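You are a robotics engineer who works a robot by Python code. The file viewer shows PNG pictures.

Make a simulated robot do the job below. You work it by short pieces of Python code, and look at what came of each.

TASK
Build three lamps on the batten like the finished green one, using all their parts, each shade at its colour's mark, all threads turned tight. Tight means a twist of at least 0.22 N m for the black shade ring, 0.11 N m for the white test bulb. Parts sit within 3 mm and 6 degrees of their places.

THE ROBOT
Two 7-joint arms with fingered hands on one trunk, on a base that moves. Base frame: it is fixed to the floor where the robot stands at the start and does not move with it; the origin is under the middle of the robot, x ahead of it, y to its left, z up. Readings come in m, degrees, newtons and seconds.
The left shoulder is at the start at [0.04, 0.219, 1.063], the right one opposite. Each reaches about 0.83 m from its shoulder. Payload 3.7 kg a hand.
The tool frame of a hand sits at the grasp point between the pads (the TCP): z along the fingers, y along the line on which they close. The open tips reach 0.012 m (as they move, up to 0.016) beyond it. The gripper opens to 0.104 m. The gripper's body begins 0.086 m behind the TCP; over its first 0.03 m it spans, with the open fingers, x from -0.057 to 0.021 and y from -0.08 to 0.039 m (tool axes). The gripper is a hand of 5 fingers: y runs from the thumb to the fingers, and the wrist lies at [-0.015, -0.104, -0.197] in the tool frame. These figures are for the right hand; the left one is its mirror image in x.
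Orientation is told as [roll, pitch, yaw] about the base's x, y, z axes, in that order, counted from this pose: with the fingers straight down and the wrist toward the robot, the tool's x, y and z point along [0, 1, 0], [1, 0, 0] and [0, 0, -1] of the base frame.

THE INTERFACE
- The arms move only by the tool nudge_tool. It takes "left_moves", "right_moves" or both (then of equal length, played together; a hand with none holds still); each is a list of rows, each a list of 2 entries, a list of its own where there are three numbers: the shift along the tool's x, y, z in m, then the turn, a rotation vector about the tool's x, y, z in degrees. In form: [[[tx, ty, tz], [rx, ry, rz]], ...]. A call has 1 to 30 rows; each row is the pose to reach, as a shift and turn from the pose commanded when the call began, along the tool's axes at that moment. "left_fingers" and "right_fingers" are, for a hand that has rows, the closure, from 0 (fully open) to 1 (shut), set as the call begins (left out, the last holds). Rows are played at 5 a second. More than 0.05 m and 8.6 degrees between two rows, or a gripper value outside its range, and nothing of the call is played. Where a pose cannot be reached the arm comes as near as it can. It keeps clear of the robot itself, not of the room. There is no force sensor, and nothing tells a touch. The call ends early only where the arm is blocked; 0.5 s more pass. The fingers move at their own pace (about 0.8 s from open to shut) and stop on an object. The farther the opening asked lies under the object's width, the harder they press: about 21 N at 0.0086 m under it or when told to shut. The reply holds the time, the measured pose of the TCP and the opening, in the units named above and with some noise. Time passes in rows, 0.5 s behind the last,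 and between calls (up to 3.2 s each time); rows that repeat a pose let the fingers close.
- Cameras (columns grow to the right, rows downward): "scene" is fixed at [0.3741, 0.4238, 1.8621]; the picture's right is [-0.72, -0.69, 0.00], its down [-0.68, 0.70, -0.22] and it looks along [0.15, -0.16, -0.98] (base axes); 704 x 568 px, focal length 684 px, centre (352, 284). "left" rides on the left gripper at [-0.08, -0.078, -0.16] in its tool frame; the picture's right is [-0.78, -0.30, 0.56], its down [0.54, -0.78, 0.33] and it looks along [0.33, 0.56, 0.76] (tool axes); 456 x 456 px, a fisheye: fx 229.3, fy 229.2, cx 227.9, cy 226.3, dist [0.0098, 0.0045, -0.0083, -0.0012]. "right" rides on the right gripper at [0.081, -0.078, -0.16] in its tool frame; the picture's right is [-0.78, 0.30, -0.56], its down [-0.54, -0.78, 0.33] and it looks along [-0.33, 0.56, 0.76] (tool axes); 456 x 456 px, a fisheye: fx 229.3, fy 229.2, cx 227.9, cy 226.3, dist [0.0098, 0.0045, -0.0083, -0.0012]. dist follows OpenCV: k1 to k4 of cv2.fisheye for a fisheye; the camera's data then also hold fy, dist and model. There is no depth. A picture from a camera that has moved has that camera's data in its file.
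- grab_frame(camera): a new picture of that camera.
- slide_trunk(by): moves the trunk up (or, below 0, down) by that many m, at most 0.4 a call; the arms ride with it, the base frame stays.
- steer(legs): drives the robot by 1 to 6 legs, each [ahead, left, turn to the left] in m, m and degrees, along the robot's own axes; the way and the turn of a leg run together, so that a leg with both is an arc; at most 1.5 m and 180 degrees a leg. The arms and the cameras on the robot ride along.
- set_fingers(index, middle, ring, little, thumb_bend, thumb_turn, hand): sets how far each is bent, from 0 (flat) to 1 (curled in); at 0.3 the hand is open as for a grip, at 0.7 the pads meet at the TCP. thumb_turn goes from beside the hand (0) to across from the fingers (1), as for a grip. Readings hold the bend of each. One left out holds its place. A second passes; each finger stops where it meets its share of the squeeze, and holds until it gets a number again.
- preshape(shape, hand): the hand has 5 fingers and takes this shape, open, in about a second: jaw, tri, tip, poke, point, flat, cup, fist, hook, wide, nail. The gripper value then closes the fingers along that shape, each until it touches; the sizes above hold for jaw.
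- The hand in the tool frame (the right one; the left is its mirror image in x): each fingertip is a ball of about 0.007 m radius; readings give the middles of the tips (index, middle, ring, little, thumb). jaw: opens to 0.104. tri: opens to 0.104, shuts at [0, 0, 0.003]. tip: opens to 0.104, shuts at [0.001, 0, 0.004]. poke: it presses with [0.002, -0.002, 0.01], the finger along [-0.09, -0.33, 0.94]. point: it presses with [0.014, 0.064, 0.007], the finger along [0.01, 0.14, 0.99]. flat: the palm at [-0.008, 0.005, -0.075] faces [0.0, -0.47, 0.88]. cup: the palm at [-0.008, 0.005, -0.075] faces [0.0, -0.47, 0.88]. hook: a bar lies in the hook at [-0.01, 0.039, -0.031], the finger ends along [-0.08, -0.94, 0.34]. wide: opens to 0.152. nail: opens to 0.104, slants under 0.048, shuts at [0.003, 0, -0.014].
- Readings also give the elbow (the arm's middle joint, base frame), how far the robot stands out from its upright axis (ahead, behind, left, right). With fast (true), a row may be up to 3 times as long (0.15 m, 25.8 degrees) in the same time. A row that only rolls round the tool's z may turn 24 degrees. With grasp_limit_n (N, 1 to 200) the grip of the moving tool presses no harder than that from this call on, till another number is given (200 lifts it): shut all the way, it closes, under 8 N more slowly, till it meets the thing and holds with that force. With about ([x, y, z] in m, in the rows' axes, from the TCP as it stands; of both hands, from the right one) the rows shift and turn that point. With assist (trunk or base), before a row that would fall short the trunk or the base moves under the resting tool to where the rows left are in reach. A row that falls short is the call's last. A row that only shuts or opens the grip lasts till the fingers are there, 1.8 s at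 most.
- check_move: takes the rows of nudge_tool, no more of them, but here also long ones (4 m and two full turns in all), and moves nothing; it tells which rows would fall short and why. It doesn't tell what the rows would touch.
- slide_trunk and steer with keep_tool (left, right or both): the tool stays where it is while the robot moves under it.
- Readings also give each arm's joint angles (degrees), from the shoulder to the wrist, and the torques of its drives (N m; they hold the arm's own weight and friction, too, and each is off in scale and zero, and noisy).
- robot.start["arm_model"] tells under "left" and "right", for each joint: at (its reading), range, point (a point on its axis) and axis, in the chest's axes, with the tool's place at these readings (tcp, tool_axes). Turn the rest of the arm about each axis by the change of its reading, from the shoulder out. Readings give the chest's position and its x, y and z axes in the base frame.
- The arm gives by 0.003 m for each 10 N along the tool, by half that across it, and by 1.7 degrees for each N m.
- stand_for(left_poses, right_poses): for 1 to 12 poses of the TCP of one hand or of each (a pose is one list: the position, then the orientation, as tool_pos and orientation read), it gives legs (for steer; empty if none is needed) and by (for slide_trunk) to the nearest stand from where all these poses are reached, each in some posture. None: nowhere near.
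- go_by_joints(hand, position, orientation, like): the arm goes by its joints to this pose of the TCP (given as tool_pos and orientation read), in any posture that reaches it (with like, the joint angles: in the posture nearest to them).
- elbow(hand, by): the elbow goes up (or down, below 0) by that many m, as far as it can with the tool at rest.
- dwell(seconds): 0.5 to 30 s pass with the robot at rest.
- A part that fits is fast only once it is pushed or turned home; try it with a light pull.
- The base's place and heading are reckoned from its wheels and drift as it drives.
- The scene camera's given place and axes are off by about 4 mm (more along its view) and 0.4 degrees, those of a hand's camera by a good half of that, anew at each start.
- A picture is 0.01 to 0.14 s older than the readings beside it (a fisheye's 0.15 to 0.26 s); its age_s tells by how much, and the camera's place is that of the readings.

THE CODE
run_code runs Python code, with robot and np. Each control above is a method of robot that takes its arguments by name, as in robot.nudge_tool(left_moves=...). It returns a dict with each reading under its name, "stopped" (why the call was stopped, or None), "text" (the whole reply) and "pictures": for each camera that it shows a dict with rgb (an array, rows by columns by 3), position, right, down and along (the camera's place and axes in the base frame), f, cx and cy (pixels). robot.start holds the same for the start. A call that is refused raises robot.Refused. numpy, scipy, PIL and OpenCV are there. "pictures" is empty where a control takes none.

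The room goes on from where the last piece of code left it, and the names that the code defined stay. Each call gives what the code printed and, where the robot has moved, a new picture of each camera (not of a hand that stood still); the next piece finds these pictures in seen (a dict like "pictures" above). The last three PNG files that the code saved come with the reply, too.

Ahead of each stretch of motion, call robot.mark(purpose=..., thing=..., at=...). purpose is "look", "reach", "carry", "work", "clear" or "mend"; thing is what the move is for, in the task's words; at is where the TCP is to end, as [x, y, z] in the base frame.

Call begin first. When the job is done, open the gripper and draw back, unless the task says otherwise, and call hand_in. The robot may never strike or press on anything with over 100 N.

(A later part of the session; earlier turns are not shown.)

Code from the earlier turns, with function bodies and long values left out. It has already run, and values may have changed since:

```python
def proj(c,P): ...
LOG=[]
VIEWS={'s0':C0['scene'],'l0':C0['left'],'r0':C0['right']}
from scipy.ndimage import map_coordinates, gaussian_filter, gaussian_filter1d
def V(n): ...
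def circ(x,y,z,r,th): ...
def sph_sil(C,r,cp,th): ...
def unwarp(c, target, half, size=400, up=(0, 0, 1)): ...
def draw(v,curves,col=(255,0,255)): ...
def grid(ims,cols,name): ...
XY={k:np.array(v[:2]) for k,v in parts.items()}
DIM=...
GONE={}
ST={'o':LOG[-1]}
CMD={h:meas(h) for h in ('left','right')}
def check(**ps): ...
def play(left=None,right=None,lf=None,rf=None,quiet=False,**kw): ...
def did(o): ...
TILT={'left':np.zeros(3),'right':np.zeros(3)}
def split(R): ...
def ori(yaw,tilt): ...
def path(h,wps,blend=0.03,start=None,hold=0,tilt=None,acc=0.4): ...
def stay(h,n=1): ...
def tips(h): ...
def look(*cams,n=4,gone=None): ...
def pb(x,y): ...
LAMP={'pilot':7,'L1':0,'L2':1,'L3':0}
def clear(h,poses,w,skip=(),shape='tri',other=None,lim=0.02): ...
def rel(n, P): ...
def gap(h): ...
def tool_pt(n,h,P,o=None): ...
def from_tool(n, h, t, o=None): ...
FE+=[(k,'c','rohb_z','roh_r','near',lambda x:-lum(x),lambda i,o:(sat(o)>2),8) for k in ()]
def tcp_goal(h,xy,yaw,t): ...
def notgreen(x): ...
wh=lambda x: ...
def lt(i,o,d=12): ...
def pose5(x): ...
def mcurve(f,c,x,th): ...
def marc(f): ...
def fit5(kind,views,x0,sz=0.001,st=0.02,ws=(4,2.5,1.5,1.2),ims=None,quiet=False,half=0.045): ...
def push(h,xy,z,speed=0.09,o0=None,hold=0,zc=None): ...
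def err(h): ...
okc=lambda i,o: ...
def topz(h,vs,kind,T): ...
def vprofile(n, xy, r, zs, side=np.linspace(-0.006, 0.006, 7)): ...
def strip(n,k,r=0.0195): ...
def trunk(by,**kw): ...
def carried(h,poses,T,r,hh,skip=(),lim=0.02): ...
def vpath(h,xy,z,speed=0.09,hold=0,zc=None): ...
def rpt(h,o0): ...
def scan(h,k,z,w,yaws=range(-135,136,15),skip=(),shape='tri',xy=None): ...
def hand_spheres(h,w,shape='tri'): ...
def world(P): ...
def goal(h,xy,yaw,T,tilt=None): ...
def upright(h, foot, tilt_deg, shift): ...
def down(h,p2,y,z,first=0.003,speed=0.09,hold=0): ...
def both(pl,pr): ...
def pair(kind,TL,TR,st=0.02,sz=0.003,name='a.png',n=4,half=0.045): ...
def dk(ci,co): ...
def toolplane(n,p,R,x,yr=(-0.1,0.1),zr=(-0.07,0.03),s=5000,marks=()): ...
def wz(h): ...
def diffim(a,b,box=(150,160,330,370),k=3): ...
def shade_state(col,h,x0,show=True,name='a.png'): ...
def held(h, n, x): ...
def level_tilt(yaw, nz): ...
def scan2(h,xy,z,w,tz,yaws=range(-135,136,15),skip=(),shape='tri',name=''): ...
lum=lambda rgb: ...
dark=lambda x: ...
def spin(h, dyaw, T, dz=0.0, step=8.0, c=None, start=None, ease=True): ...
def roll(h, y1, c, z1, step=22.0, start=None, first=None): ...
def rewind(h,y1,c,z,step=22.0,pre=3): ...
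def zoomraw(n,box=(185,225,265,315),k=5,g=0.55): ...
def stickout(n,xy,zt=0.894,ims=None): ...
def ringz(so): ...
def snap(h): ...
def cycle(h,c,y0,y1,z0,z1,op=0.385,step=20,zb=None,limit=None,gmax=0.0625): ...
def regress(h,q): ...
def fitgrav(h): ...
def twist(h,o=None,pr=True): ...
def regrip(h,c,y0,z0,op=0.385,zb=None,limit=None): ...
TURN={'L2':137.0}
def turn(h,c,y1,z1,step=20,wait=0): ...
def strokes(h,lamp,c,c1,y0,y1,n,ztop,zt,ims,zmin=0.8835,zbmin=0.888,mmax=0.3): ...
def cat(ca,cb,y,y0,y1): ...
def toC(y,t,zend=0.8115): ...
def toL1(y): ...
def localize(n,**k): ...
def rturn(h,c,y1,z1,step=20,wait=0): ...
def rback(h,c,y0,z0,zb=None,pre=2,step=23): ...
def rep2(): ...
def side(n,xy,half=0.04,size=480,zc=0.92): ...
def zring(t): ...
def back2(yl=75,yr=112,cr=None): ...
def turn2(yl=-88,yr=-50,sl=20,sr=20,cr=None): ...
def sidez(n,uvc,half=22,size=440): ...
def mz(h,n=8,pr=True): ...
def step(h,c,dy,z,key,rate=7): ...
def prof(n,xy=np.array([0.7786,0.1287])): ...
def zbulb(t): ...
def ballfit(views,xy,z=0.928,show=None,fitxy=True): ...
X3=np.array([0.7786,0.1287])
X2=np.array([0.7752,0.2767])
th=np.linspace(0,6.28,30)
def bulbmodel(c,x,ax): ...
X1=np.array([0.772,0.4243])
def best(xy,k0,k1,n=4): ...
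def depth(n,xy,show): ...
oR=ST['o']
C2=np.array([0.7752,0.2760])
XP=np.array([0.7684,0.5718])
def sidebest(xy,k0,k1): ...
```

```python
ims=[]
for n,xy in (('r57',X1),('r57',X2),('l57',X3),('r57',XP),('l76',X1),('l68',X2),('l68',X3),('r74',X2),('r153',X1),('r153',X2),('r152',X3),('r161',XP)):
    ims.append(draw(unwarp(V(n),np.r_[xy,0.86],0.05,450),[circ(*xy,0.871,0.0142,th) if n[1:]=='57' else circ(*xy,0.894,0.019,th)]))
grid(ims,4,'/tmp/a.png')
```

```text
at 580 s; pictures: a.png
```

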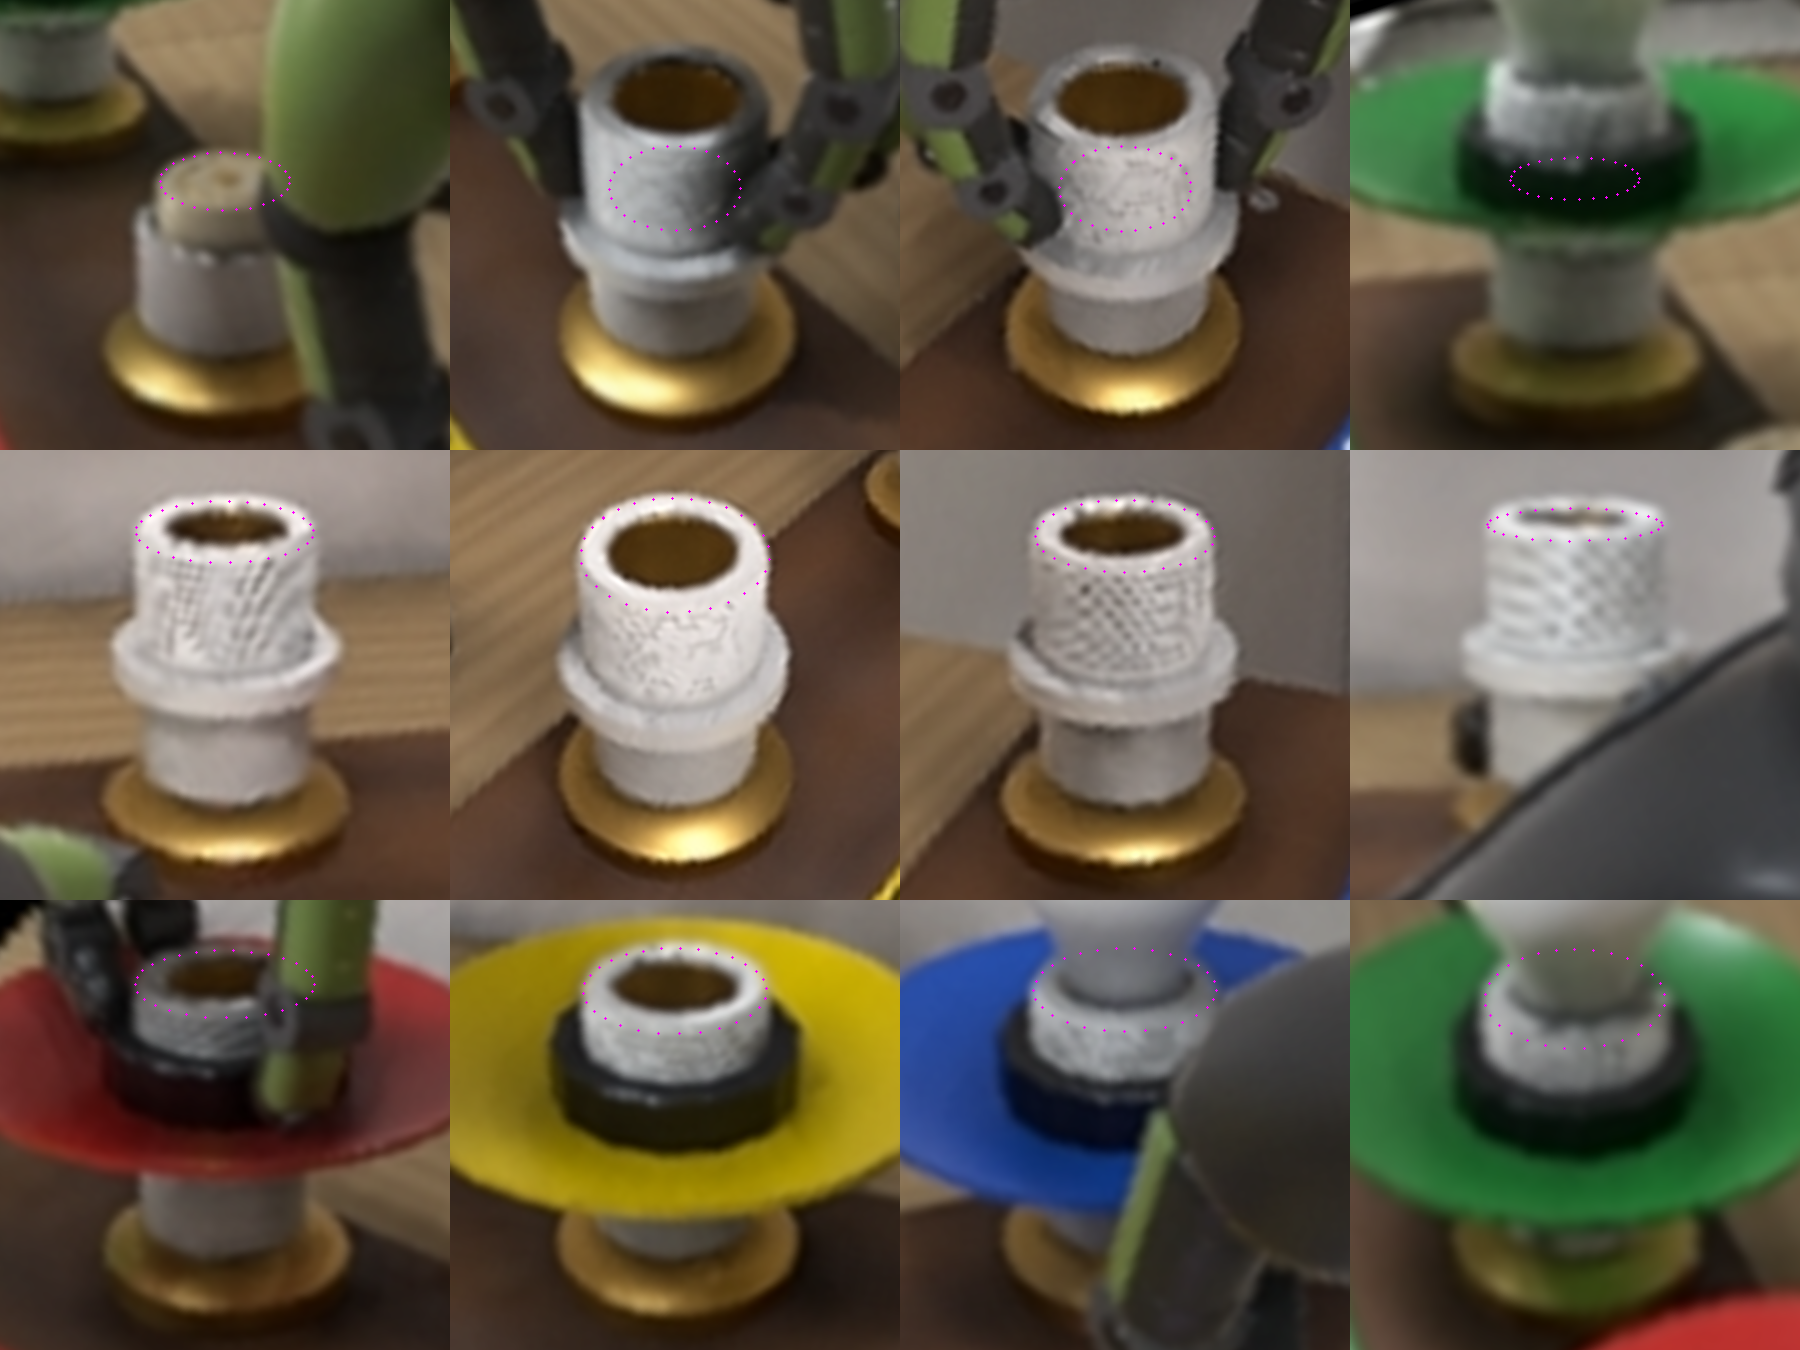

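```python
robot.mark(purpose='work',thing='white test bulb',at=[C2[0],C2[1],0.939])
play(right=path('right',[(*C2,0.9392,66,0.04)],acc=2,hold=1),quiet=True); rpt('right',oR)
vs=look('right','left','scene',n=8)
x=ballfit(vs,X2,0.936); print(tool_pt(vs[0],'right',x))
```

```text
right t 580.5 at [0.7761, 0.2765, 0.9411] err [0.9 0.5 1.9] lean [1.6 1.6] F [-2.8 -0.5 -0.5] gap [ 0.0522 -0.0031]
r164 pts 130 med 0.16 dv [-0.8 -0.3  3.6 -0.2  0.9  1.1]
   hand off [ 1.1  1.6 -3.2]
l164 pts 85 med 0.11 dv [-0.5 -0.3 -0.8  1.2  0.7 -1.3]
   hand off [-0.1 -0.   0.9]
['r164', 'l164', 's164'] [775.45 276.35 935.45] pts [33, 29, 32] med 0.27
[ 0.0009 -0.0022  0.0026]
at 581 s; pictures: scene, right
```

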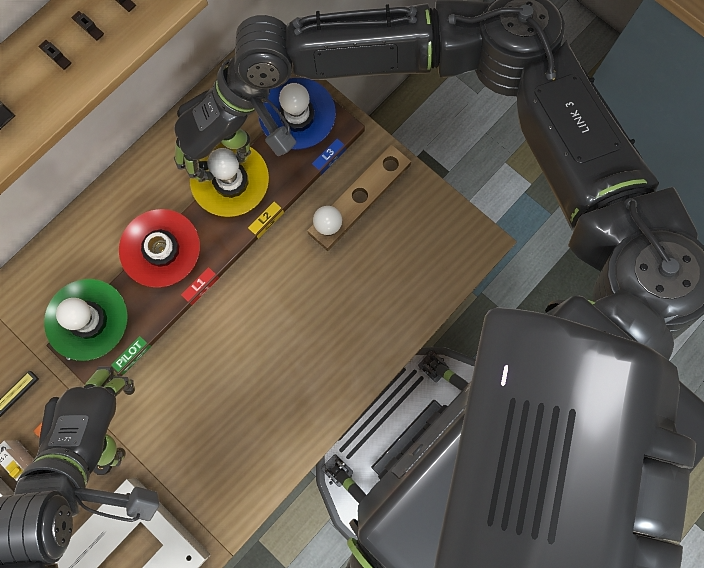

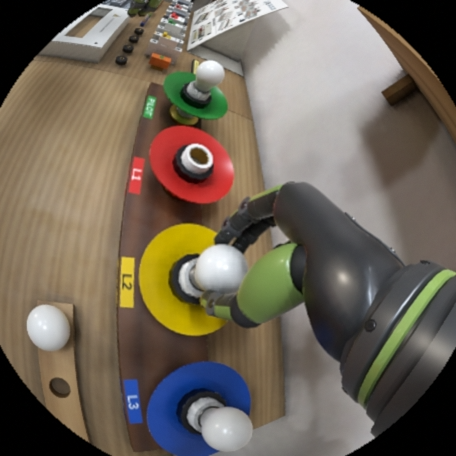

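```python
o=robot.dwell(seconds=0.5); did(o); rpt('right',oR)
vs=look('right','left','scene',n=8)
x=ballfit(vs,X2,0.936); print(tool_pt(vs[0],'right',x))
```

```text
right t 581.0 at [0.7762, 0.2765, 0.941] err [1.  0.5 1.8] lean [1.6 1.6] F [ 1.7  0.7 -0.4] gap [ 0.0522 -0.0031]
r165 pts 129 med 0.13 dv [-0.1 -0.7  2.5  0.3  2.2  1.2]
   hand off [ 1.1  1.5 -1.8]
l165 pts 85 med 0.13 dv [-0.5 -0.3 -0.7  1.2  0.7 -1.3]
   hand off [-0.  -0.   0.9]
['r165', 'l165', 's165'] [775.74 275.85 936.74] pts [34, 35, 39] med 0.21
[ 0.0007 -0.0027  0.0028]
at 581 s; pictures: scene
```

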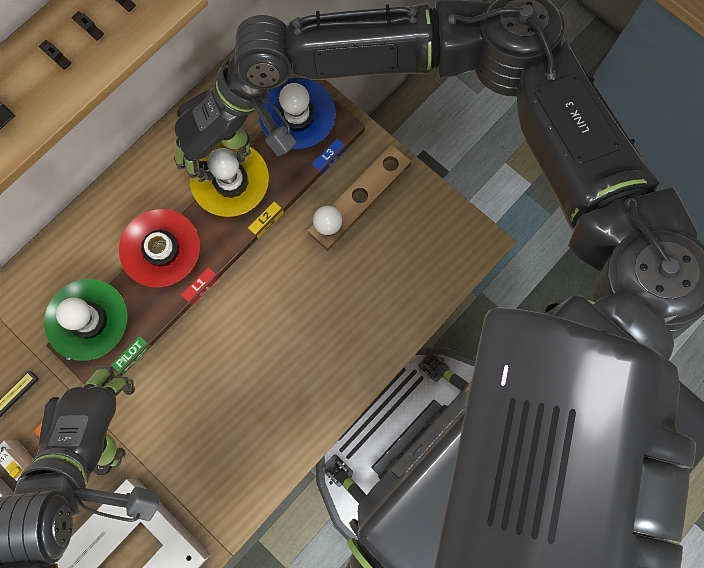

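```python
for k,z in ((136,0.962),(137,0.945),(138,0.936),(139,0.935)):
    x=ballfit(['r%d'%k,'s%d'%k],X3,z); print('   tool',tool_pt('r%d'%k,'right',x)); ballfit(['r%d'%k],x[:2]*0+X3,z,fitxy=False)
def band(n,xy):
    c=V(n); v=unwarp(c,np.r_[xy,0.905],0.03,600); return v['rgb']
grid([band(n,X3) for n in ('l137','l138','l139','l141')],4,'/tmp/a.png')
for n in ('l137','l138','l139','l141','l142','l146'):
    v,p=prof(n); g=np.gradient(gaussian_filter1d(p,3)); print(n,[(int(i),round(float(g[i]),1)) for i in range(150,490) if abs(g[i])>1 and abs(g[i])>=np.abs(g[i-6:i+7]).max()])
```

```text
['r136', 's136'] [779.5  130.05 961.7 ] pts [37, 17] med 0.12
   tool [-0.0641 -0.1361 -0.0187]
['r136'] [778.6  128.7  963.31] pts [37] med 0.39
['r137', 's137'] [779.08 129.61 947.  ] pts [33, 16] med 0.11
   tool [-0.0629 -0.1357 -0.0021]
['r137'] [778.6  128.7  948.13] pts [33] med 0.17
['r138', 's138'] [778.66 128.74 935.77] pts [37, 16] med 0.10
   tool [-0.0635 -0.1367  0.0077]
['r138'] [778.6  128.7  935.84] pts [37] med 0.12
['r139', 's139'] [778.71 128.85 935.91] pts [34, 16] med 0.08
   tool [-0.0645 -0.1372  0.0072]
['r139'] [778.6  128.7  936.11] pts [34] med 0.10
l137 [(174, -2.6), (201, 3.1), (222, -2.3), (240, 2.7), (258, -2.5), (276, 2.5), (294, -2.4), (313, 2.0), (330, -1.4), (347, 1.5), (369, -4.3), (400, 3.2), (432, -1.0)]
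l138 [(283, -2.5), (308, 3.4), (330, -1.6), (347, 1.1), (365, -1.4), (384, 1.2)]
l139 [(283, -2.2), (308, 3.0), (330, -1.1), (347, 1.0), (366, -1.5), (410, 1.1)]
l141 [(302, -2.1), (327, 2.8), (350, -1.4), (406, 1.8)]
l142 [(315, -2.0), (341, 2.2), (363, -1.3), (386, 1.9)]
l146 [(350, -2.5), (386, 3.4)]
at 581 s; pictures: none, as the robot has not moved
```

```python
C1=np.array([0.7720,0.4237])
ps=path('right',[(*C2,0.978,66,0.5,0.012),(*C1,0.978,70,0.9,0.014),(*C1,0.958,70,0.3)])
print(len(ps),np.array([p for p,R in ps]).round(3).tolist())
clear('right',ps,0.045,lim=0.08); carried('right',ps,np.array([0,0,0.059]),0.012,0.02,lim=0.03); t=check(right=ps); print(t[:30])
robot.mark(purpose='carry',thing='white test bulb',at=[C1[0],C1[1],0.958])
if t.startswith('every'):
    play(right=ps+[ps[-1]]); oR=ST['o']
    vs=look('right','left','scene',n=8)
    x=ballfit(vs,X1,0.955); print(tool_pt(vs[0],'right',x))
    grid([draw(unwarp(V(n),x-[0,0,0.03],0.045,600),bulbmodel(V(n),x,np.array([0,0,1.]))+[circ(*X1,0.894,0.0135,th)]) for n in vs],3,'/tmp/a.png')
```

```text
8 [[0.775, 0.276, 0.948], [0.775, 0.276, 0.97], [0.775, 0.305, 0.978], [0.774, 0.344, 0.978], [0.773, 0.383, 0.978], [0.772, 0.414, 0.978], [0.772, 0.424, 0.964], [0.772, 0.424, 0.958]]
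right 8 rows; near: {'shelf': (30, 7, 15), 'L1': (52, 7, 3), 'L2': (42, 0, 3)} ik 0.0 q [82, 7, -87, 63, 94, -55, -18]
  load near: {'L1': (4, 7), 'L2': (-6, 0)}
every row is in reach
right fi
t 583.0 rows 9 right [0.7726, 0.4255, 0.9595] yaw 69.6 lean [1.4 1.8] err [0.6 1.8 1.5] open 0.0362 q [82, 8, -86, 64, 93, -54, -17] tq [17.93, -1.45, 5.55, 0.79, 0.11, 0.86, 0.07] chest z 1.2145
r166 pts 97 med 0.14 dv [ 2.  -2.1  0.3  2.8  3.6 -0.2]
   hand off [1.4 2.1 1.5]
l166 pts 85 med 0.13 dv [-0.5 -0.  -0.7  0.6  0.7 -2.2]
   hand off [-0.   0.2  0.8]
['r166', 'l166', 's166'] [772.09 424.33 957.48] pts [33, 38, 28] med 0.24
[ 0.0008 -0.0043  0.0041]
at 583 s; pictures: scene, right, a.png
```

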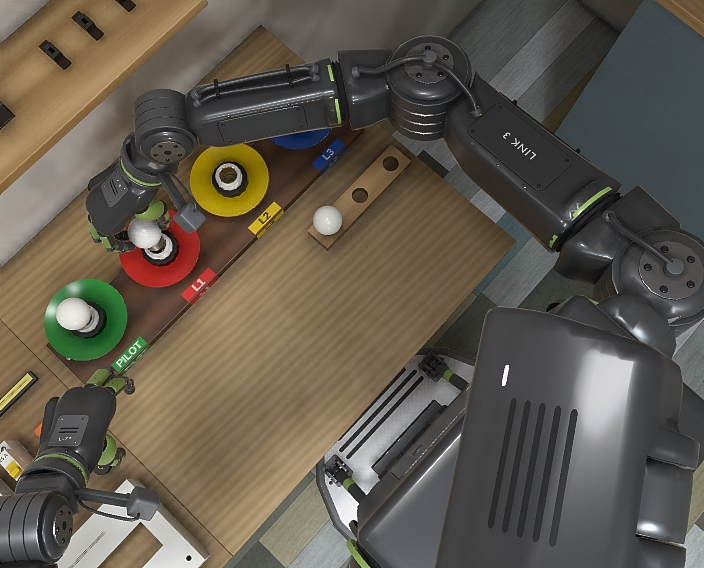

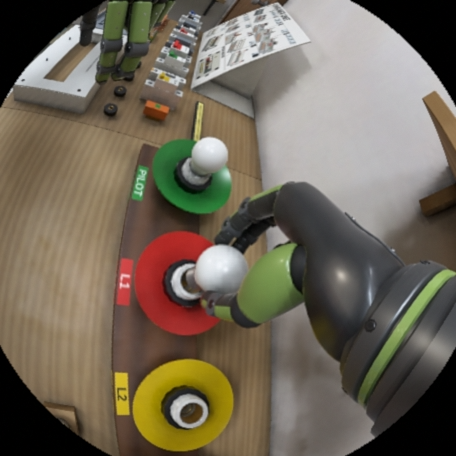

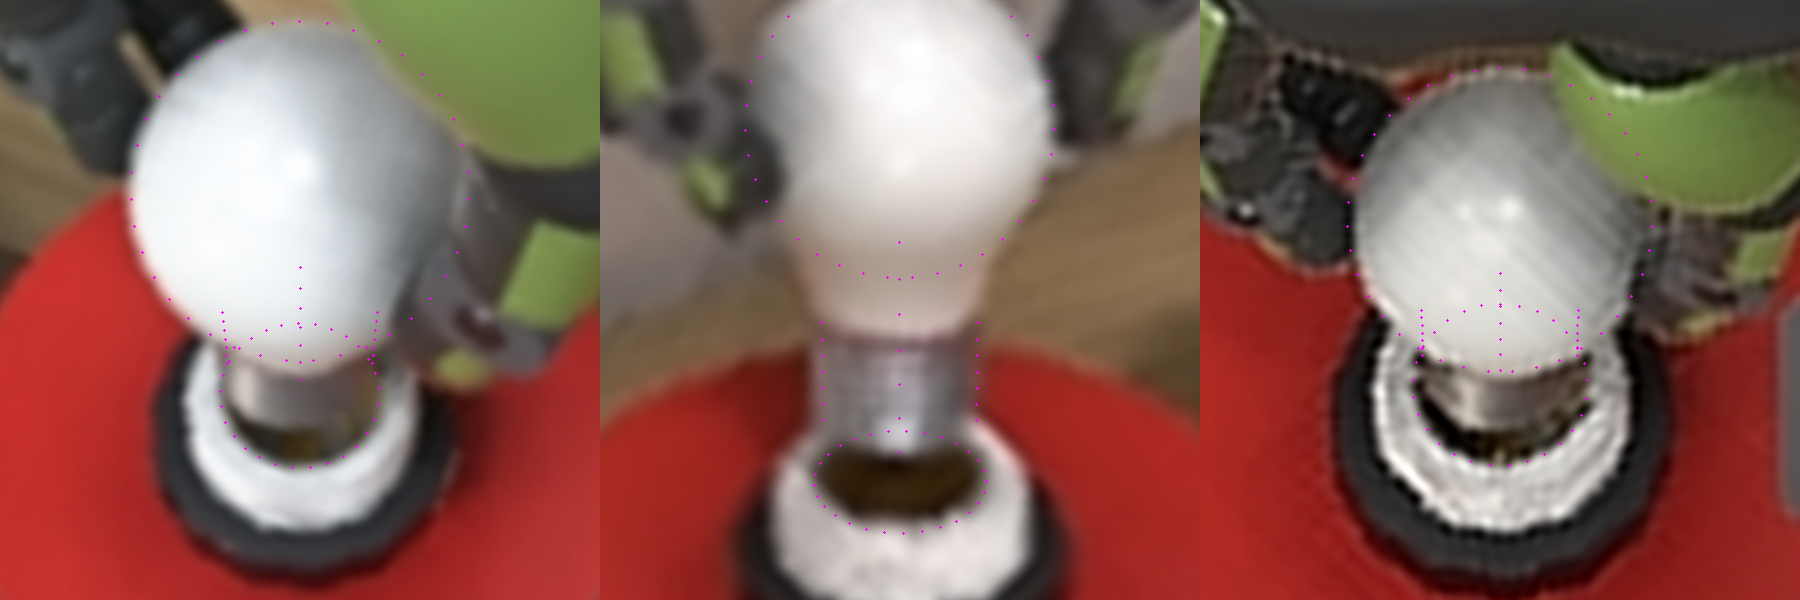

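```python
C1=np.array([0.7719,0.4239])
robot.mark(purpose='carry',thing='white test bulb',at=[C1[0],C1[1],0.935])
a=path('right',[(*C1,0.942,70,0.1)],acc=1); a+=path('right',[(*C1,0.9345,70,0.045)],start=a[-1],acc=2,hold=1)
play(right=a,quiet=True); rpt('right',oR); twist('right')
vs=look('right','left','scene',n=8)
x=ballfit(vs,X1,0.935); print(tool_pt(vs[0],'right',x))
grid([draw(unwarp(V(n),x-[0,0,0.02],0.045,600),bulbmodel(V(n),x,np.array([0,0,1.]))+[circ(*X1,0.894,0.0135,th)]) for n in vs],3,'/tmp/a.png')
```

```text
right t 585.1 at [0.7721, 0.4234, 0.938] err [ 0.2 -0.5  3.5] lean [1.3 1.7] F [3.9 3.8 4.1] gap [ 0.0523 -0.0031]
   t 585.1 yaw 70 F [-0.4  0.   4.5] M [-0.02  0.09  0.09] sdMz 0.11 d7 0.03
r167 pts 99 med 0.15 dv [ 0.9 -0.6  2.   2.1  4.   0.3]
   hand off [ 1.5  1.3 -0.9]
l167 pts 85 med 0.12 dv [-0.5 -0.1 -0.6  1.5  0.6 -1.5]
   hand off [-0.   0.2  0.8]
['r167', 'l167', 's167'] [772.32 424.47 935.37] pts [34, 36, 27] med 0.18
[ 0.0015 -0.0013  0.0023]
at 585 s; pictures: scene, right, a.png
```

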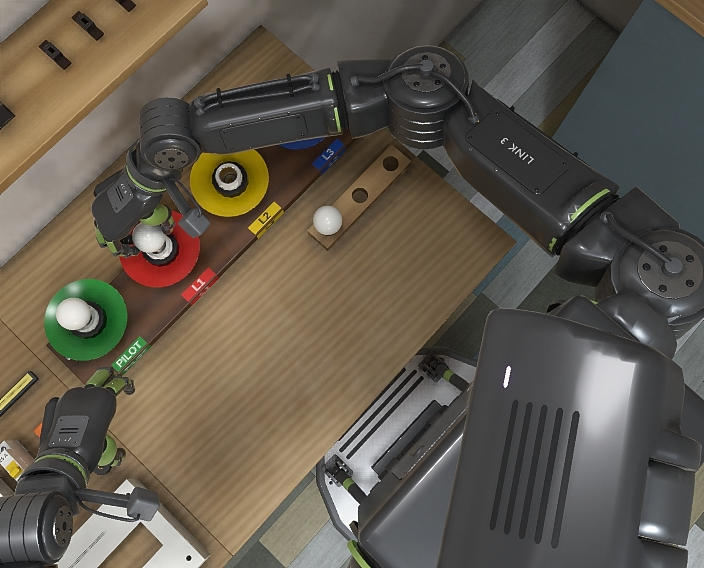

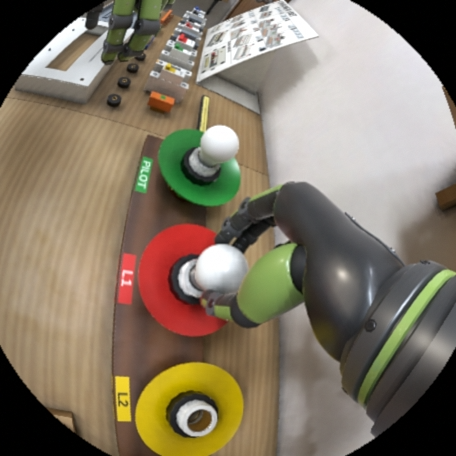

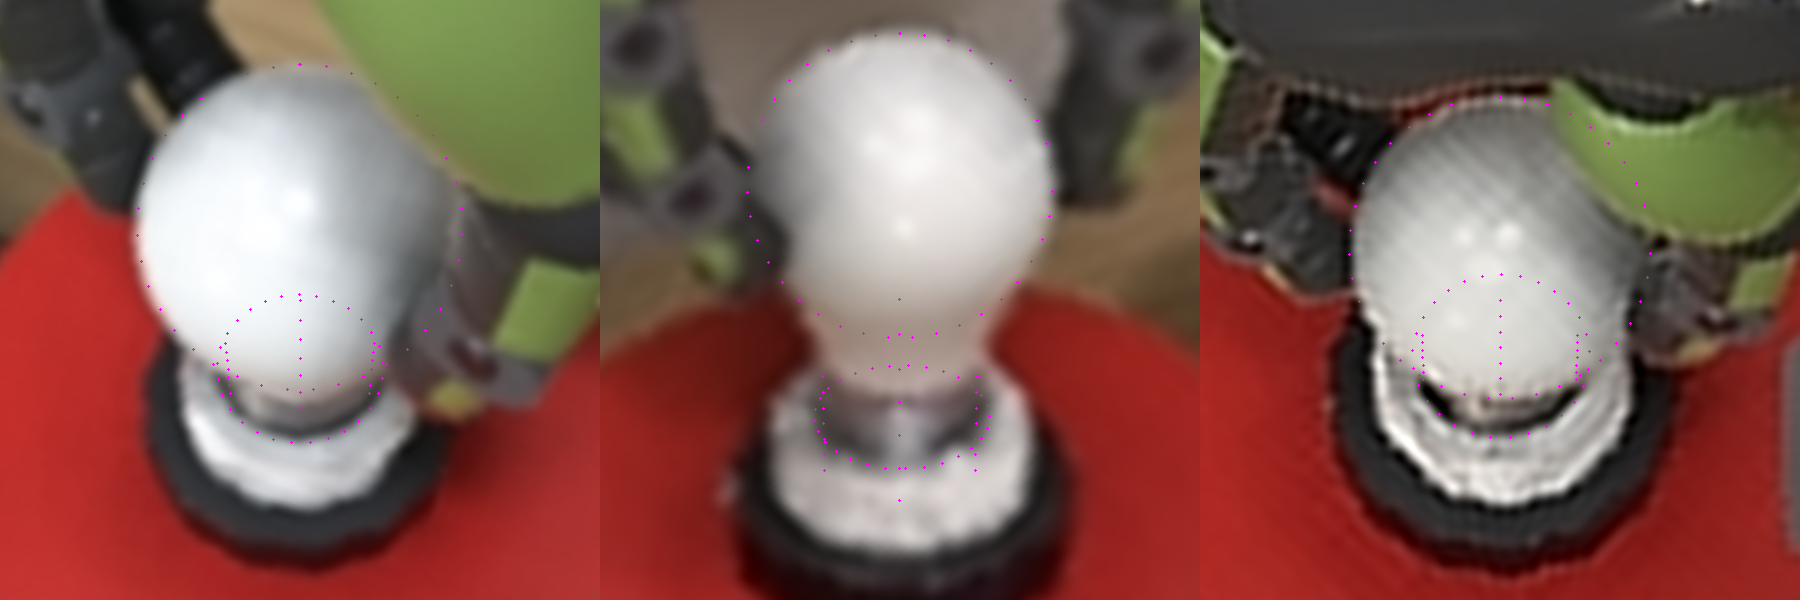

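```python
C1a=np.array([0.7719,0.4236]); C1b=np.array([0.7735,0.4236])
ps=path('right',[(*C1b,0.9335,-42,1.0)])
clear('right',ps,0.045,skip=('L1',),lim=0.08); t=check(right=ps); print(len(ps),t[:200])
robot.mark(purpose='work',thing='white test bulb',at=[C1b[0],C1b[1],0.9335])
if t.startswith('every'):
    play(right=ps); TURN['b1']=112; rpt('right',oR); twist('right')
    vs=look('right','left',n=8)
    x=ballfit(vs[1:],X1,0.934,fitxy=False)
    grid([draw(unwarp(V(n),np.r_[X1,0.915],0.045,600),[circ(*X1,0.894,0.0135,th),sph_sil(np.r_[X1,0.9343],0.0222,np.asarray(V(n)['position']),th)]) for n in vs],2,'/tmp/a.png')
```

```text
right 18 rows; near: {'shelf': (34, 0, 15), 'pilot': (67, 0, 0), 'L2': (70, 17, 3), 'other arm': (80, 9, 23)} ik 0.0 q [82, -14, -96, 53, 53, -94, 112]
18 every row is in reach
right fingertips at the last pose, as now bent (base frame): [[0.797, 0.415, 0.93], [0.786, 0.401, 0.929], [0.753, 0.406, 0.998], [0.744, 0.397, 1.003], [0.752, 0.443, 0.932]]
t 589.0 rows 18 right [0.7744, 0.4224, 0.9363] yaw -41.8 lean [1.1 1.8] err [ 0.9 -1.2  2.8] open 0.0369 q [80, -13, -91, 55, 47, -97, 110] tq [13.74, -2.47, 3.93, 0.53, -0.24, 0.13, 0.02] chest z 1.2119
  right t 589.0 at [0.7744, 0.4224, 0.9363] err [ 0.9 -1.2  2.8] lean [1.1 1.8] F [-0.4 -4.8  8.6] gap [ 0.053  -0.0027]
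   t 589.0 yaw -42 F [-0.1 -1.7  3.6] M [ 0.04 -0.04  0.07] sdMz 0.11 d7 -0.01
r168 pts 45 med 0.11 dv [ 0.6  4.1 -0.6 -2.2  3.8 -5.1]
   hand off [-4.1  0.4 -0.6]
l168 pts 84 med 0.13 dv [-0.4 -0.3 -0.5  1.1  0.1 -1.1]
   hand off [ 0.1 -0.   0.7]
['l168'] [772.   424.3  934.12] pts [27] med 0.14
at 589 s; pictures: scene, right, a.png
```

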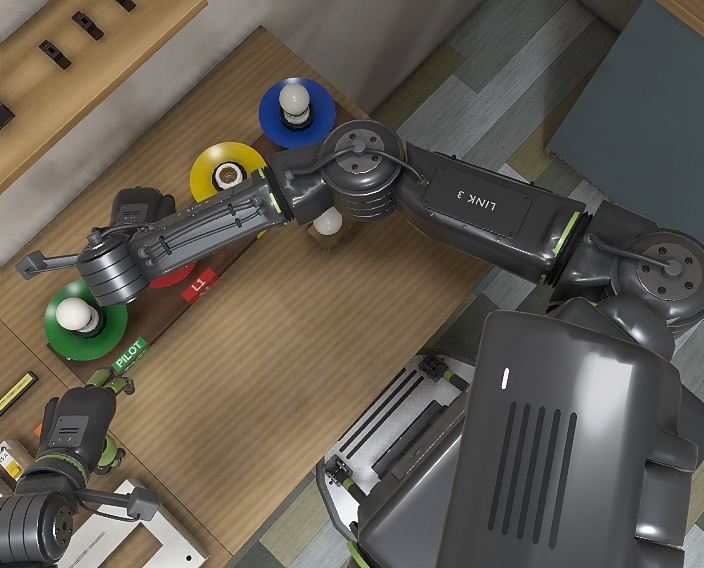

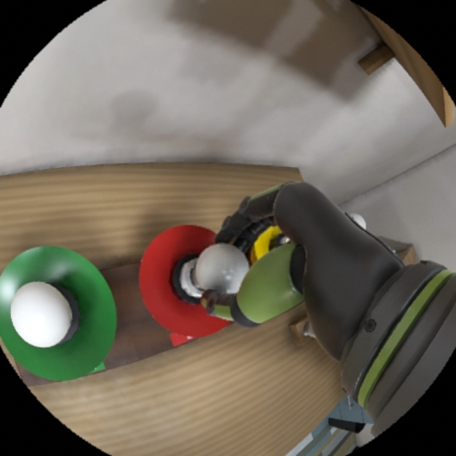

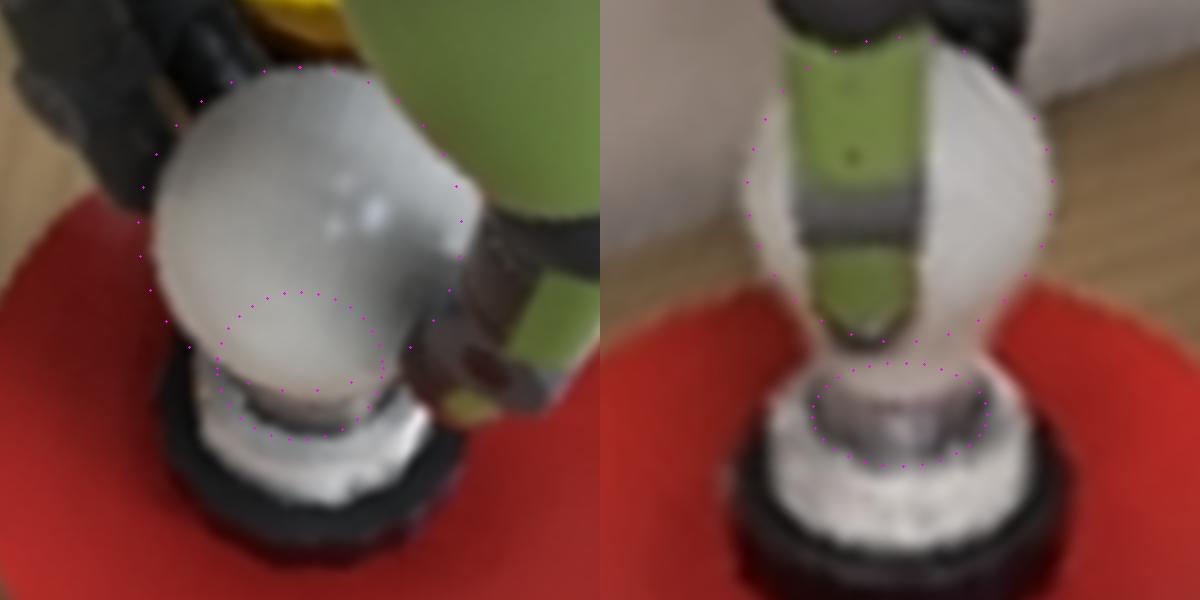

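```python
TILT['right']=np.zeros(3)
def bback(ca,y0,key):
    p,R=CMD['right']; y=split(R)[0]; z=zbulb(TURN[key]); a=(np.r_[p[:2],z],ori(y,np.zeros(3)))
    rows=roll('right',y0,ca,z,step=23,start=a)
    rows=[a,a]+[(np.r_[p[:2]+(ca-p[:2])*(split(Q)[0]-y)/(y0-y),z],Q) for q,Q in rows]
    play(right=rows,rf=0.45,quiet=True); play(right=stay('right'),rf=1.0,quiet=True)
    print('grip',np.round(gap('right'),4),(err('right')*1000).round(1),ST['o']['stopped'] or '',end=' | ')
def bturn(cb,y1,key,step=20):
    d=split(CMD['right'][1])[0]-y1; TURN[key]+=d
    play(right=rturn('right',cb,y1,zbulb(TURN[key]),step=step,wait=2 if gap('right')[0]>0.055 else 0),quiet=True)
    o=ST['o']; m=twist('right',pr=False)
    print(round(TURN[key]),'t',o['time'],'gap',np.round(gap('right'),4),'err',(err('right')*1000).round(1),'Mz %.2f'%m,'t7',o['right_joint torques'][6],'q',np.round(o['right_joint angles']).astype(int).tolist(),o['stopped'] or ''); return m
ps=[(np.r_[C1b,0.935],ori(y,np.zeros(3))) for y in (-42,-44,-46)]; print(check(right=ps)[:150])
robot.mark(purpose='work',thing='white test bulb',at=[C1b[0],C1b[1],0.931])
for i in range(3):
    bback(C1a,76,'b1'); m=bturn(C1b,-44,'b1')
    n=snap('left'); localize(n); ballfit([n],X1,0.9354-TURN['b1']/360*0.0036,fitxy=False)
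    if m>0.35 or ST['o']['stopped'] or np.abs(err('right')).max()>0.005: break
```

```text
every row is in reach
right fingertips at the last pose, as now bent (base frame): [[0.797, 0.413, 0.931], [0.784, 0.4, 0.931], [0.752, 0.41, 1.0], [0
grip [ 0.0534 -0.0032] [ 0.3 -0.7  0.6]  | 232 t 594.5 gap [ 0.0524 -0.0029] err [2.  0.2 1.1] Mz 0.07 t7 -0.03 q [80, -16, -90, 51, 45, -99, 110] 
l169 pts 84 med 0.14 dv [-0.6  0.2 -0.7  1.5  0.7 -1.2]
['l169'] [772.   424.3  932.83] pts [27] med 0.22
grip [ 0.0542 -0.0025] [-0.2  0.5 -0.9]  | 352 t 601.1 gap [ 0.0527 -0.0028] err [ 1.4 -1.2  0. ] Mz 0.02 t7 -0.01 q [78, -16, -88, 50, 43, -100, 108] 
l170 pts 84 med 0.13 dv [-0.9 -0.2 -0.8  1.5 -0.  -0.6]
['l170'] [772.   424.3  931.66] pts [26] med 0.23
grip [ 0.0536 -0.0035] [ 0.7  2.2 -0.7]  | 472 t 607.9 gap [ 0.0515 -0.0034] err [ 1.6 -1.7  1.1] Mz 0.06 t7 0.08 q [79, -16, -90, 51, 44, -99, 110] 
l171 pts 84 med 0.13 dv [-0.4 -0.1 -0.7  1.2  0.3 -0.8]
['l171'] [772.   424.3  930.68] pts [27] med 0.11
at 608 s; pictures: scene, right
```

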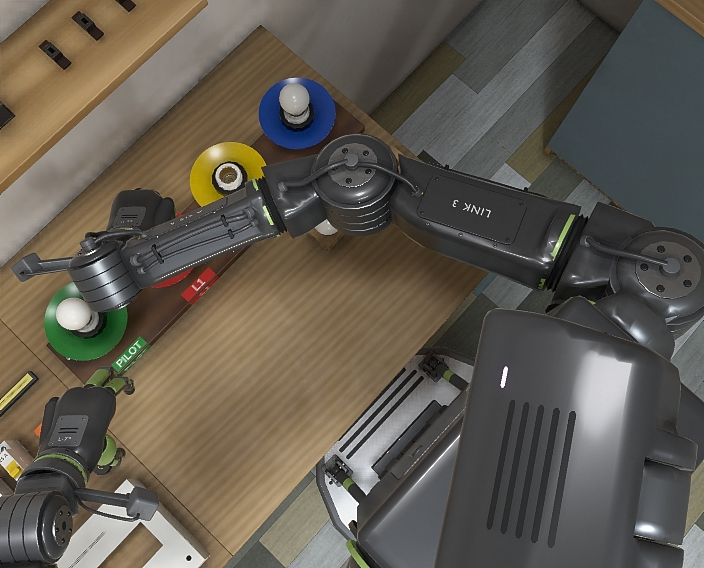

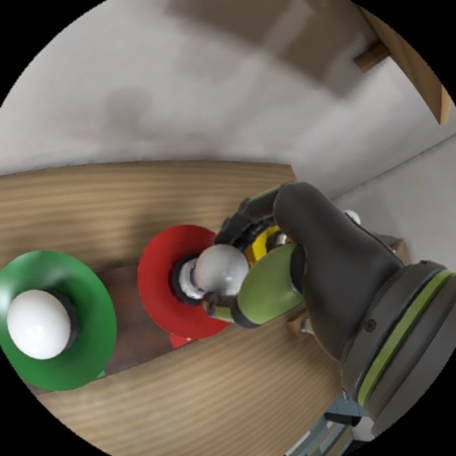

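```python
C1b=np.array([0.7742,0.4231])
robot.mark(purpose='work',thing='white test bulb',at=[C1b[0],C1b[1],0.9298])
ok=True
for i in range(3):
    bback(C1a,76,'b1'); m=bturn(C1b,-44,'b1')
    n=snap('left'); localize(n); ballfit([n],X1,0.9354-TURN['b1']/360*0.0036,fitxy=False)
    if m>0.35 or ST['o']['stopped'] or np.abs(err('right')).max()>0.005: ok=False; break
if ok:
    bback(C1a,76,'b1'); m=bturn(cat(C1a,C1b,14,76,-44),14,'b1',step=16)
    n=snap('left'); localize(n); ballfit([n],X1,0.9354-TURN['b1']/360*0.0036,fitxy=False)
```

```text
grip [ 0.053  -0.0021] [ 0.5 -0.9 -0.1]  | 592 t 615.1 gap [ 0.054  -0.0024] err [ 1.  -1.3 -0.3] Mz -0.05 t7 0.03 q [78, -16, -88, 50, 42, -100, 108] 
l172 pts 83 med 0.14 dv [-0.4 -0.1 -0.8  1.3  0.2 -1.1]
['l172'] [772.   424.3  928.93] pts [28] med 0.21
grip [ 0.0518 -0.0043] [ 1.1  1.2 -0.5]  | 712 t 622.7 gap [ 0.0517 -0.0044] err [ 1.8 -1.7  0. ] Mz 0.18 t7 0.2 q [79, -16, -90, 50, 45, -98, 109] 
l173 pts 83 med 0.14 dv [-0.8  0.1 -0.8  1.9  0.5 -1.1]
['l173'] [772.   424.3  928.29] pts [28] med 0.25
grip [ 0.0516 -0.0032] [ 0.1 -0.3  0.1]  | 832 t 629.3 gap [ 0.0516 -0.0035] err [ 1.1 -0.5 -0.8] Mz 0.11 t7 0.17 q [78, -16, -88, 51, 43, -99, 109] 
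l174 pts 84 med 0.13 dv [-0.2 -0.1 -0.7  0.8  1.  -0.1]
['l174'] [772.   424.3  927.51] pts [28] med 0.13
grip [ 0.054  -0.0036] [-0.4  0.3  0.2]  | 894 t 635.7 gap [ 0.0514 -0.0033] err [ 2.1  0.7 -0.9] Mz 0.00 t7 0.02 q [82, 5, -95, 78, 49, -66, 70] 
l175 pts 84 med 0.13 dv [-0.4 -0.4 -0.9  1.1  0.4 -1.1]
['l175'] [772.  424.3 926.5] pts [36] med 0.13
at 636 s; pictures: scene, right
```

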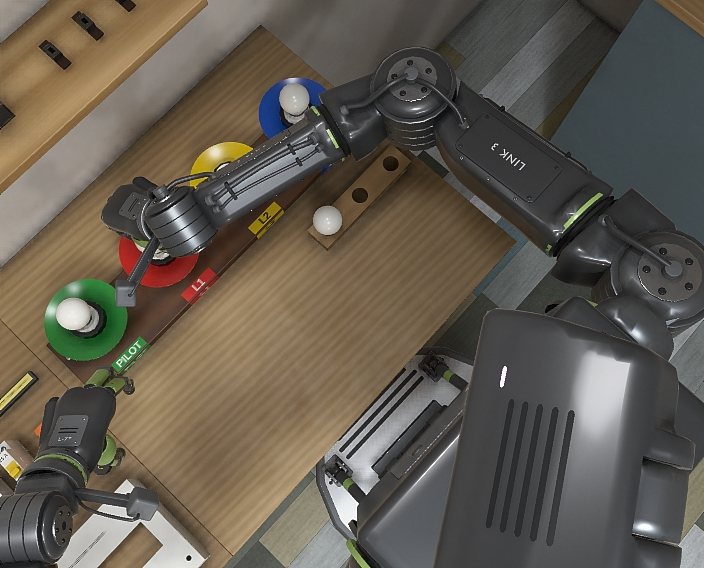

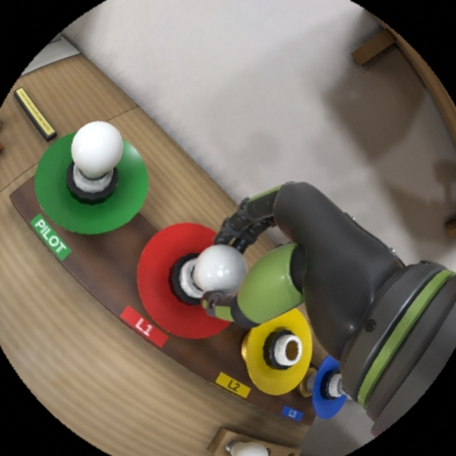

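```python
cc=CMD['right'][0][:2]+np.array([0.0006,0])
robot.mark(purpose='work',thing='white test bulb',at=[cc[0],cc[1],0.9295])
m=step('right',cc,18,0.9295,'b1',rate=6.5)
for i in range(3):
    if m>0.38: break
    m=step('right',cc,9,0.9295,'b1',rate=5)
```

```text
b1 912.0 t 636.9 Mz 0.02 t7 0.17 yaw lag 0.40 err [ 1.4  0.5 -0.6] tips x [ 9.  -8.1 -1.5] gap [ 0.0518 -0.0029] 
b1 921.0 t 637.8 Mz 0.11 t7 0.14 yaw lag 0.20 err [ 1.4  0.9 -1. ] tips x [ 9.  -8.1 -1.4] gap [ 0.052  -0.0031] 
b1 930.0 t 638.6 Mz 0.36 t7 0.06 yaw lag 0.50 err [2.1 2.3 0.4] tips x [ 8.9 -7.7  4.2] gap [ 0.0506 -0.0022] 
b1 939.0 t 639.4 Mz 0.46 t7 -0.03 yaw lag 0.40 err [ 2.4  4.9 -0.7] tips x [ 8.9 -9.2  0.9] gap [ 0.05   -0.0018]
at 639 s; pictures: scene, right
```

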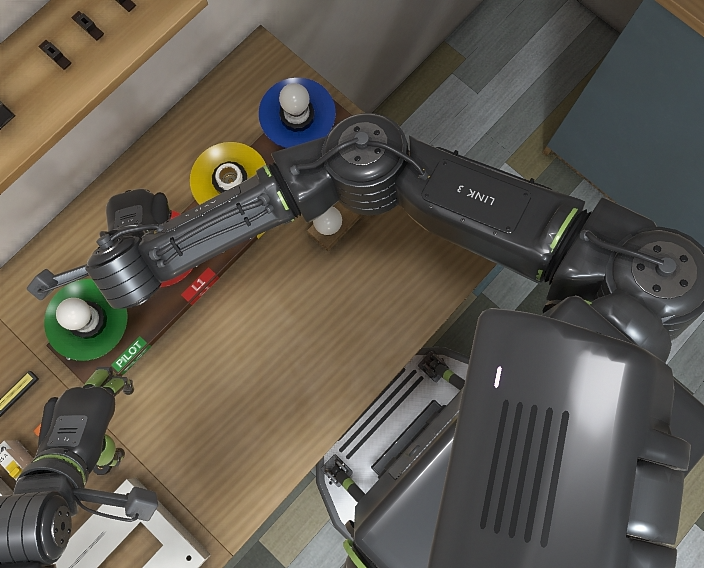

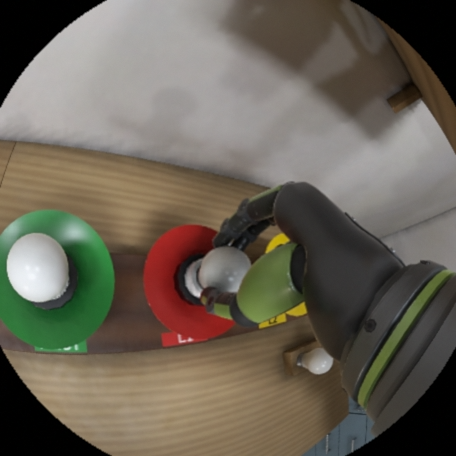

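```python
LAMP['L1']=7
pA=XY['bulbA']+np.array([0.0020,-0.0008]); p,R=CMD['right']; y=split(R)[0]
pr=stay('right',3)+path('right',[(p[0],p[1],0.992,y,0.6,0.018),(pA[0]+0.012,pA[1]+0.018,0.975,5,1.0,0.05),(pA[0],pA[1],0.915,8,0.6,0.02),(pA[0],pA[1],0.863,8,0.3)],hold=1)
print(len(pr),np.array([p for p,R in pr]).round(3).tolist())
clear('right',pr,0.06,lim=0.05); clear('right',pr[6:-5],0.06,lim=0.05); t=check(right=pr); print(t[:30])
robot.mark(purpose='reach',thing='white test bulb',at=[pA[0],pA[1],0.863])
if t.startswith('every'):
    play(right=pr,rf=0.42)
    vs=look('right','left','scene'); sh=[]
    x=ballfit(vs,XY['bulbA'],0.860,show=sh); print(tool_pt(vs[0],'right',x),tool_pt(vs[0],'right',np.r_[XY['bulbA'],0.86]), tips('right'))
    grid(sh,3,'/tmp/a.png')
```

```text
19 [[0.774, 0.423, 0.93], [0.774, 0.423, 0.93], [0.774, 0.423, 0.93], [0.774, 0.423, 0.938], [0.774, 0.423, 0.962], [0.771, 0.42, 0.988], [0.749, 0.388, 0.989], [0.724, 0.353, 0.986], [0.7, 0.318, 0.983], [0.675, 0.283, 0.979], [0.652, 0.249, 0.974], [0.637, 0.228, 0.954], [0.632, 0.22, 0.93], [0.629, 0.216, 0.91], [0.629, 0.215, 0.895], [0.629, 0.215, 0.882], [0.629, 0.215, 0.869], [0.629, 0.215, 0.863], [0.629, 0.215, 0.863]]
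right 19 rows; near: {'batten': (44, 17, 3), 'rack': (36, 17, 0), 'bulbA': (7, 17, 19), 'L1': (7, 0, 19), 'L2': (44, 17, 5)} ik 0.0 q [68, 46, -98, 126, 25, -73, 84]
right 8 rows; near: {'bulbA': (29, 7, 19), 'L1': (35, 0, 0)} ik 0.0 q [73, 47, -95, 130, 33, -77, 83]
every row is in reach
right fi
t 644.1 rows 19 right [0.6299, 0.2164, 0.863] yaw 7.9 lean [0.  0.1] err [1.3 1.2 0. ] open 0.0606 q [70, 46, -101, 126, 26, -73, 87] tq [12.06, 0.29, 5.09, 1.78, -0.82, 0.14, 0.0] chest z 1.2122
r176 pts 75 med 0.12 dv [ 1.8 -1.3 -2.9  2.6  0.5 -0.8]
   hand off [-0.1  0.2  3.6]
l176 pts 66 med 0.14 dv [-0.6  0.6 -0.6 -1.8  0.7 -0.2]
   hand off [-0.1  0.8  0.6]
['r176', 'l176', 's176'] [626.43 216.19 859.92] pts [46, 43, 14] med 0.15
[-0.0001 -0.0039  0.0069] [-0.0003 -0.0037  0.0068] [[0.0082, 0.0377, 0.0041], [-0.0094, 0.0382, 0.0037], [-0.0001, -0.0385, 0.0028]]
at 644 s; pictures: scene, right, a.png
```

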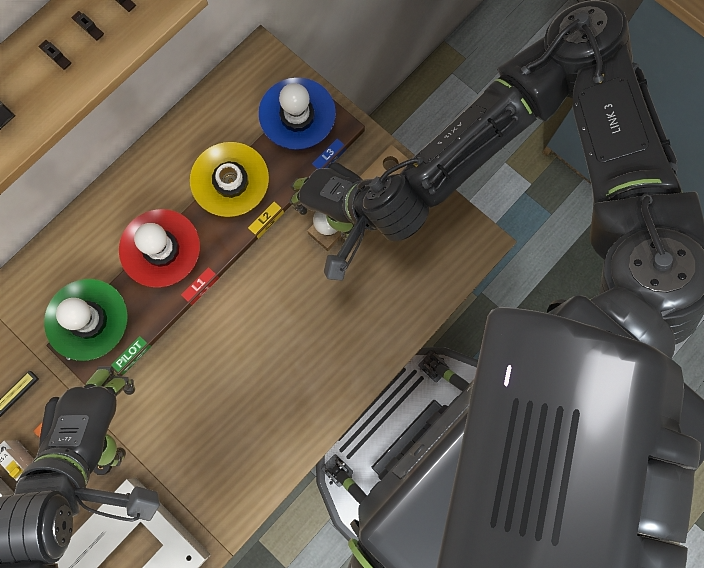

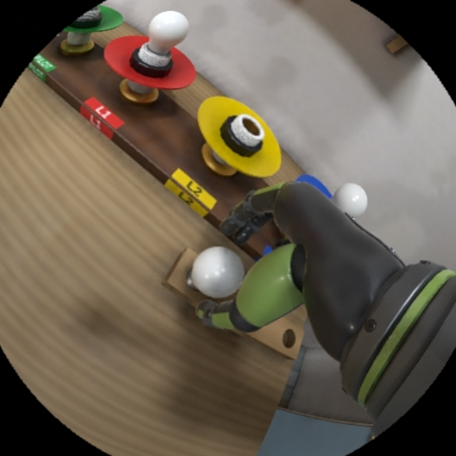

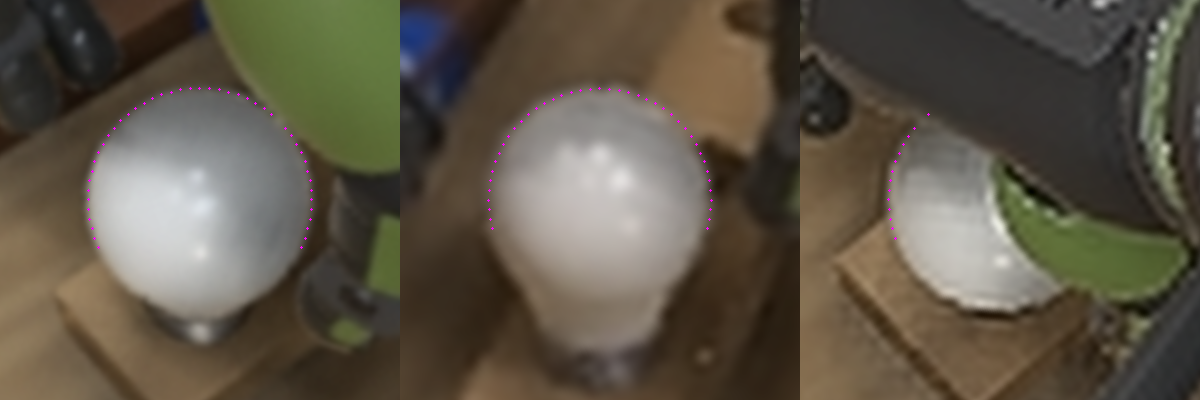

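```python
p,R=CMD['right']; q=(p+R@np.array([-0.0002,-0.001,0.002]),R)
play(right=[q]*5,rf=1.0,quiet=True); print(gap('right'),err('right'))
vs=look('right','left','scene'); sh=[]
x=ballfit(vs,XY['bulbA'],0.860,show=sh); print(tool_pt(vs[0],'right',x), tips('right'))
grid(sh,3,'/tmp/a.png')
```

```text
(np.float64(0.05315), np.float64(-0.001425000000000001)) [-0.0002  0.0013  0.0019]
r177 pts 76 med 0.11 dv [-0.4 -0.2 -0.4  0.3 -0.2  0.2]
   hand off [-0.2  0.5  0.2]
l177 pts 68 med 0.11 dv [-0.4  1.  -0.6 -0.3  0.6  0.1]
   hand off [-0.3  1.2  0.3]
['r177', 'l177', 's177'] [626.59 216.4  860.18] pts [34, 42, 12] med 0.17
[-0.0003 -0.0008  0.0029] [[0.0089, 0.0248, 0.0039], [-0.0085, 0.0255, 0.0044], [-0.0009, -0.028, 0.0022]]
at 646 s; pictures: scene, right, a.png
```

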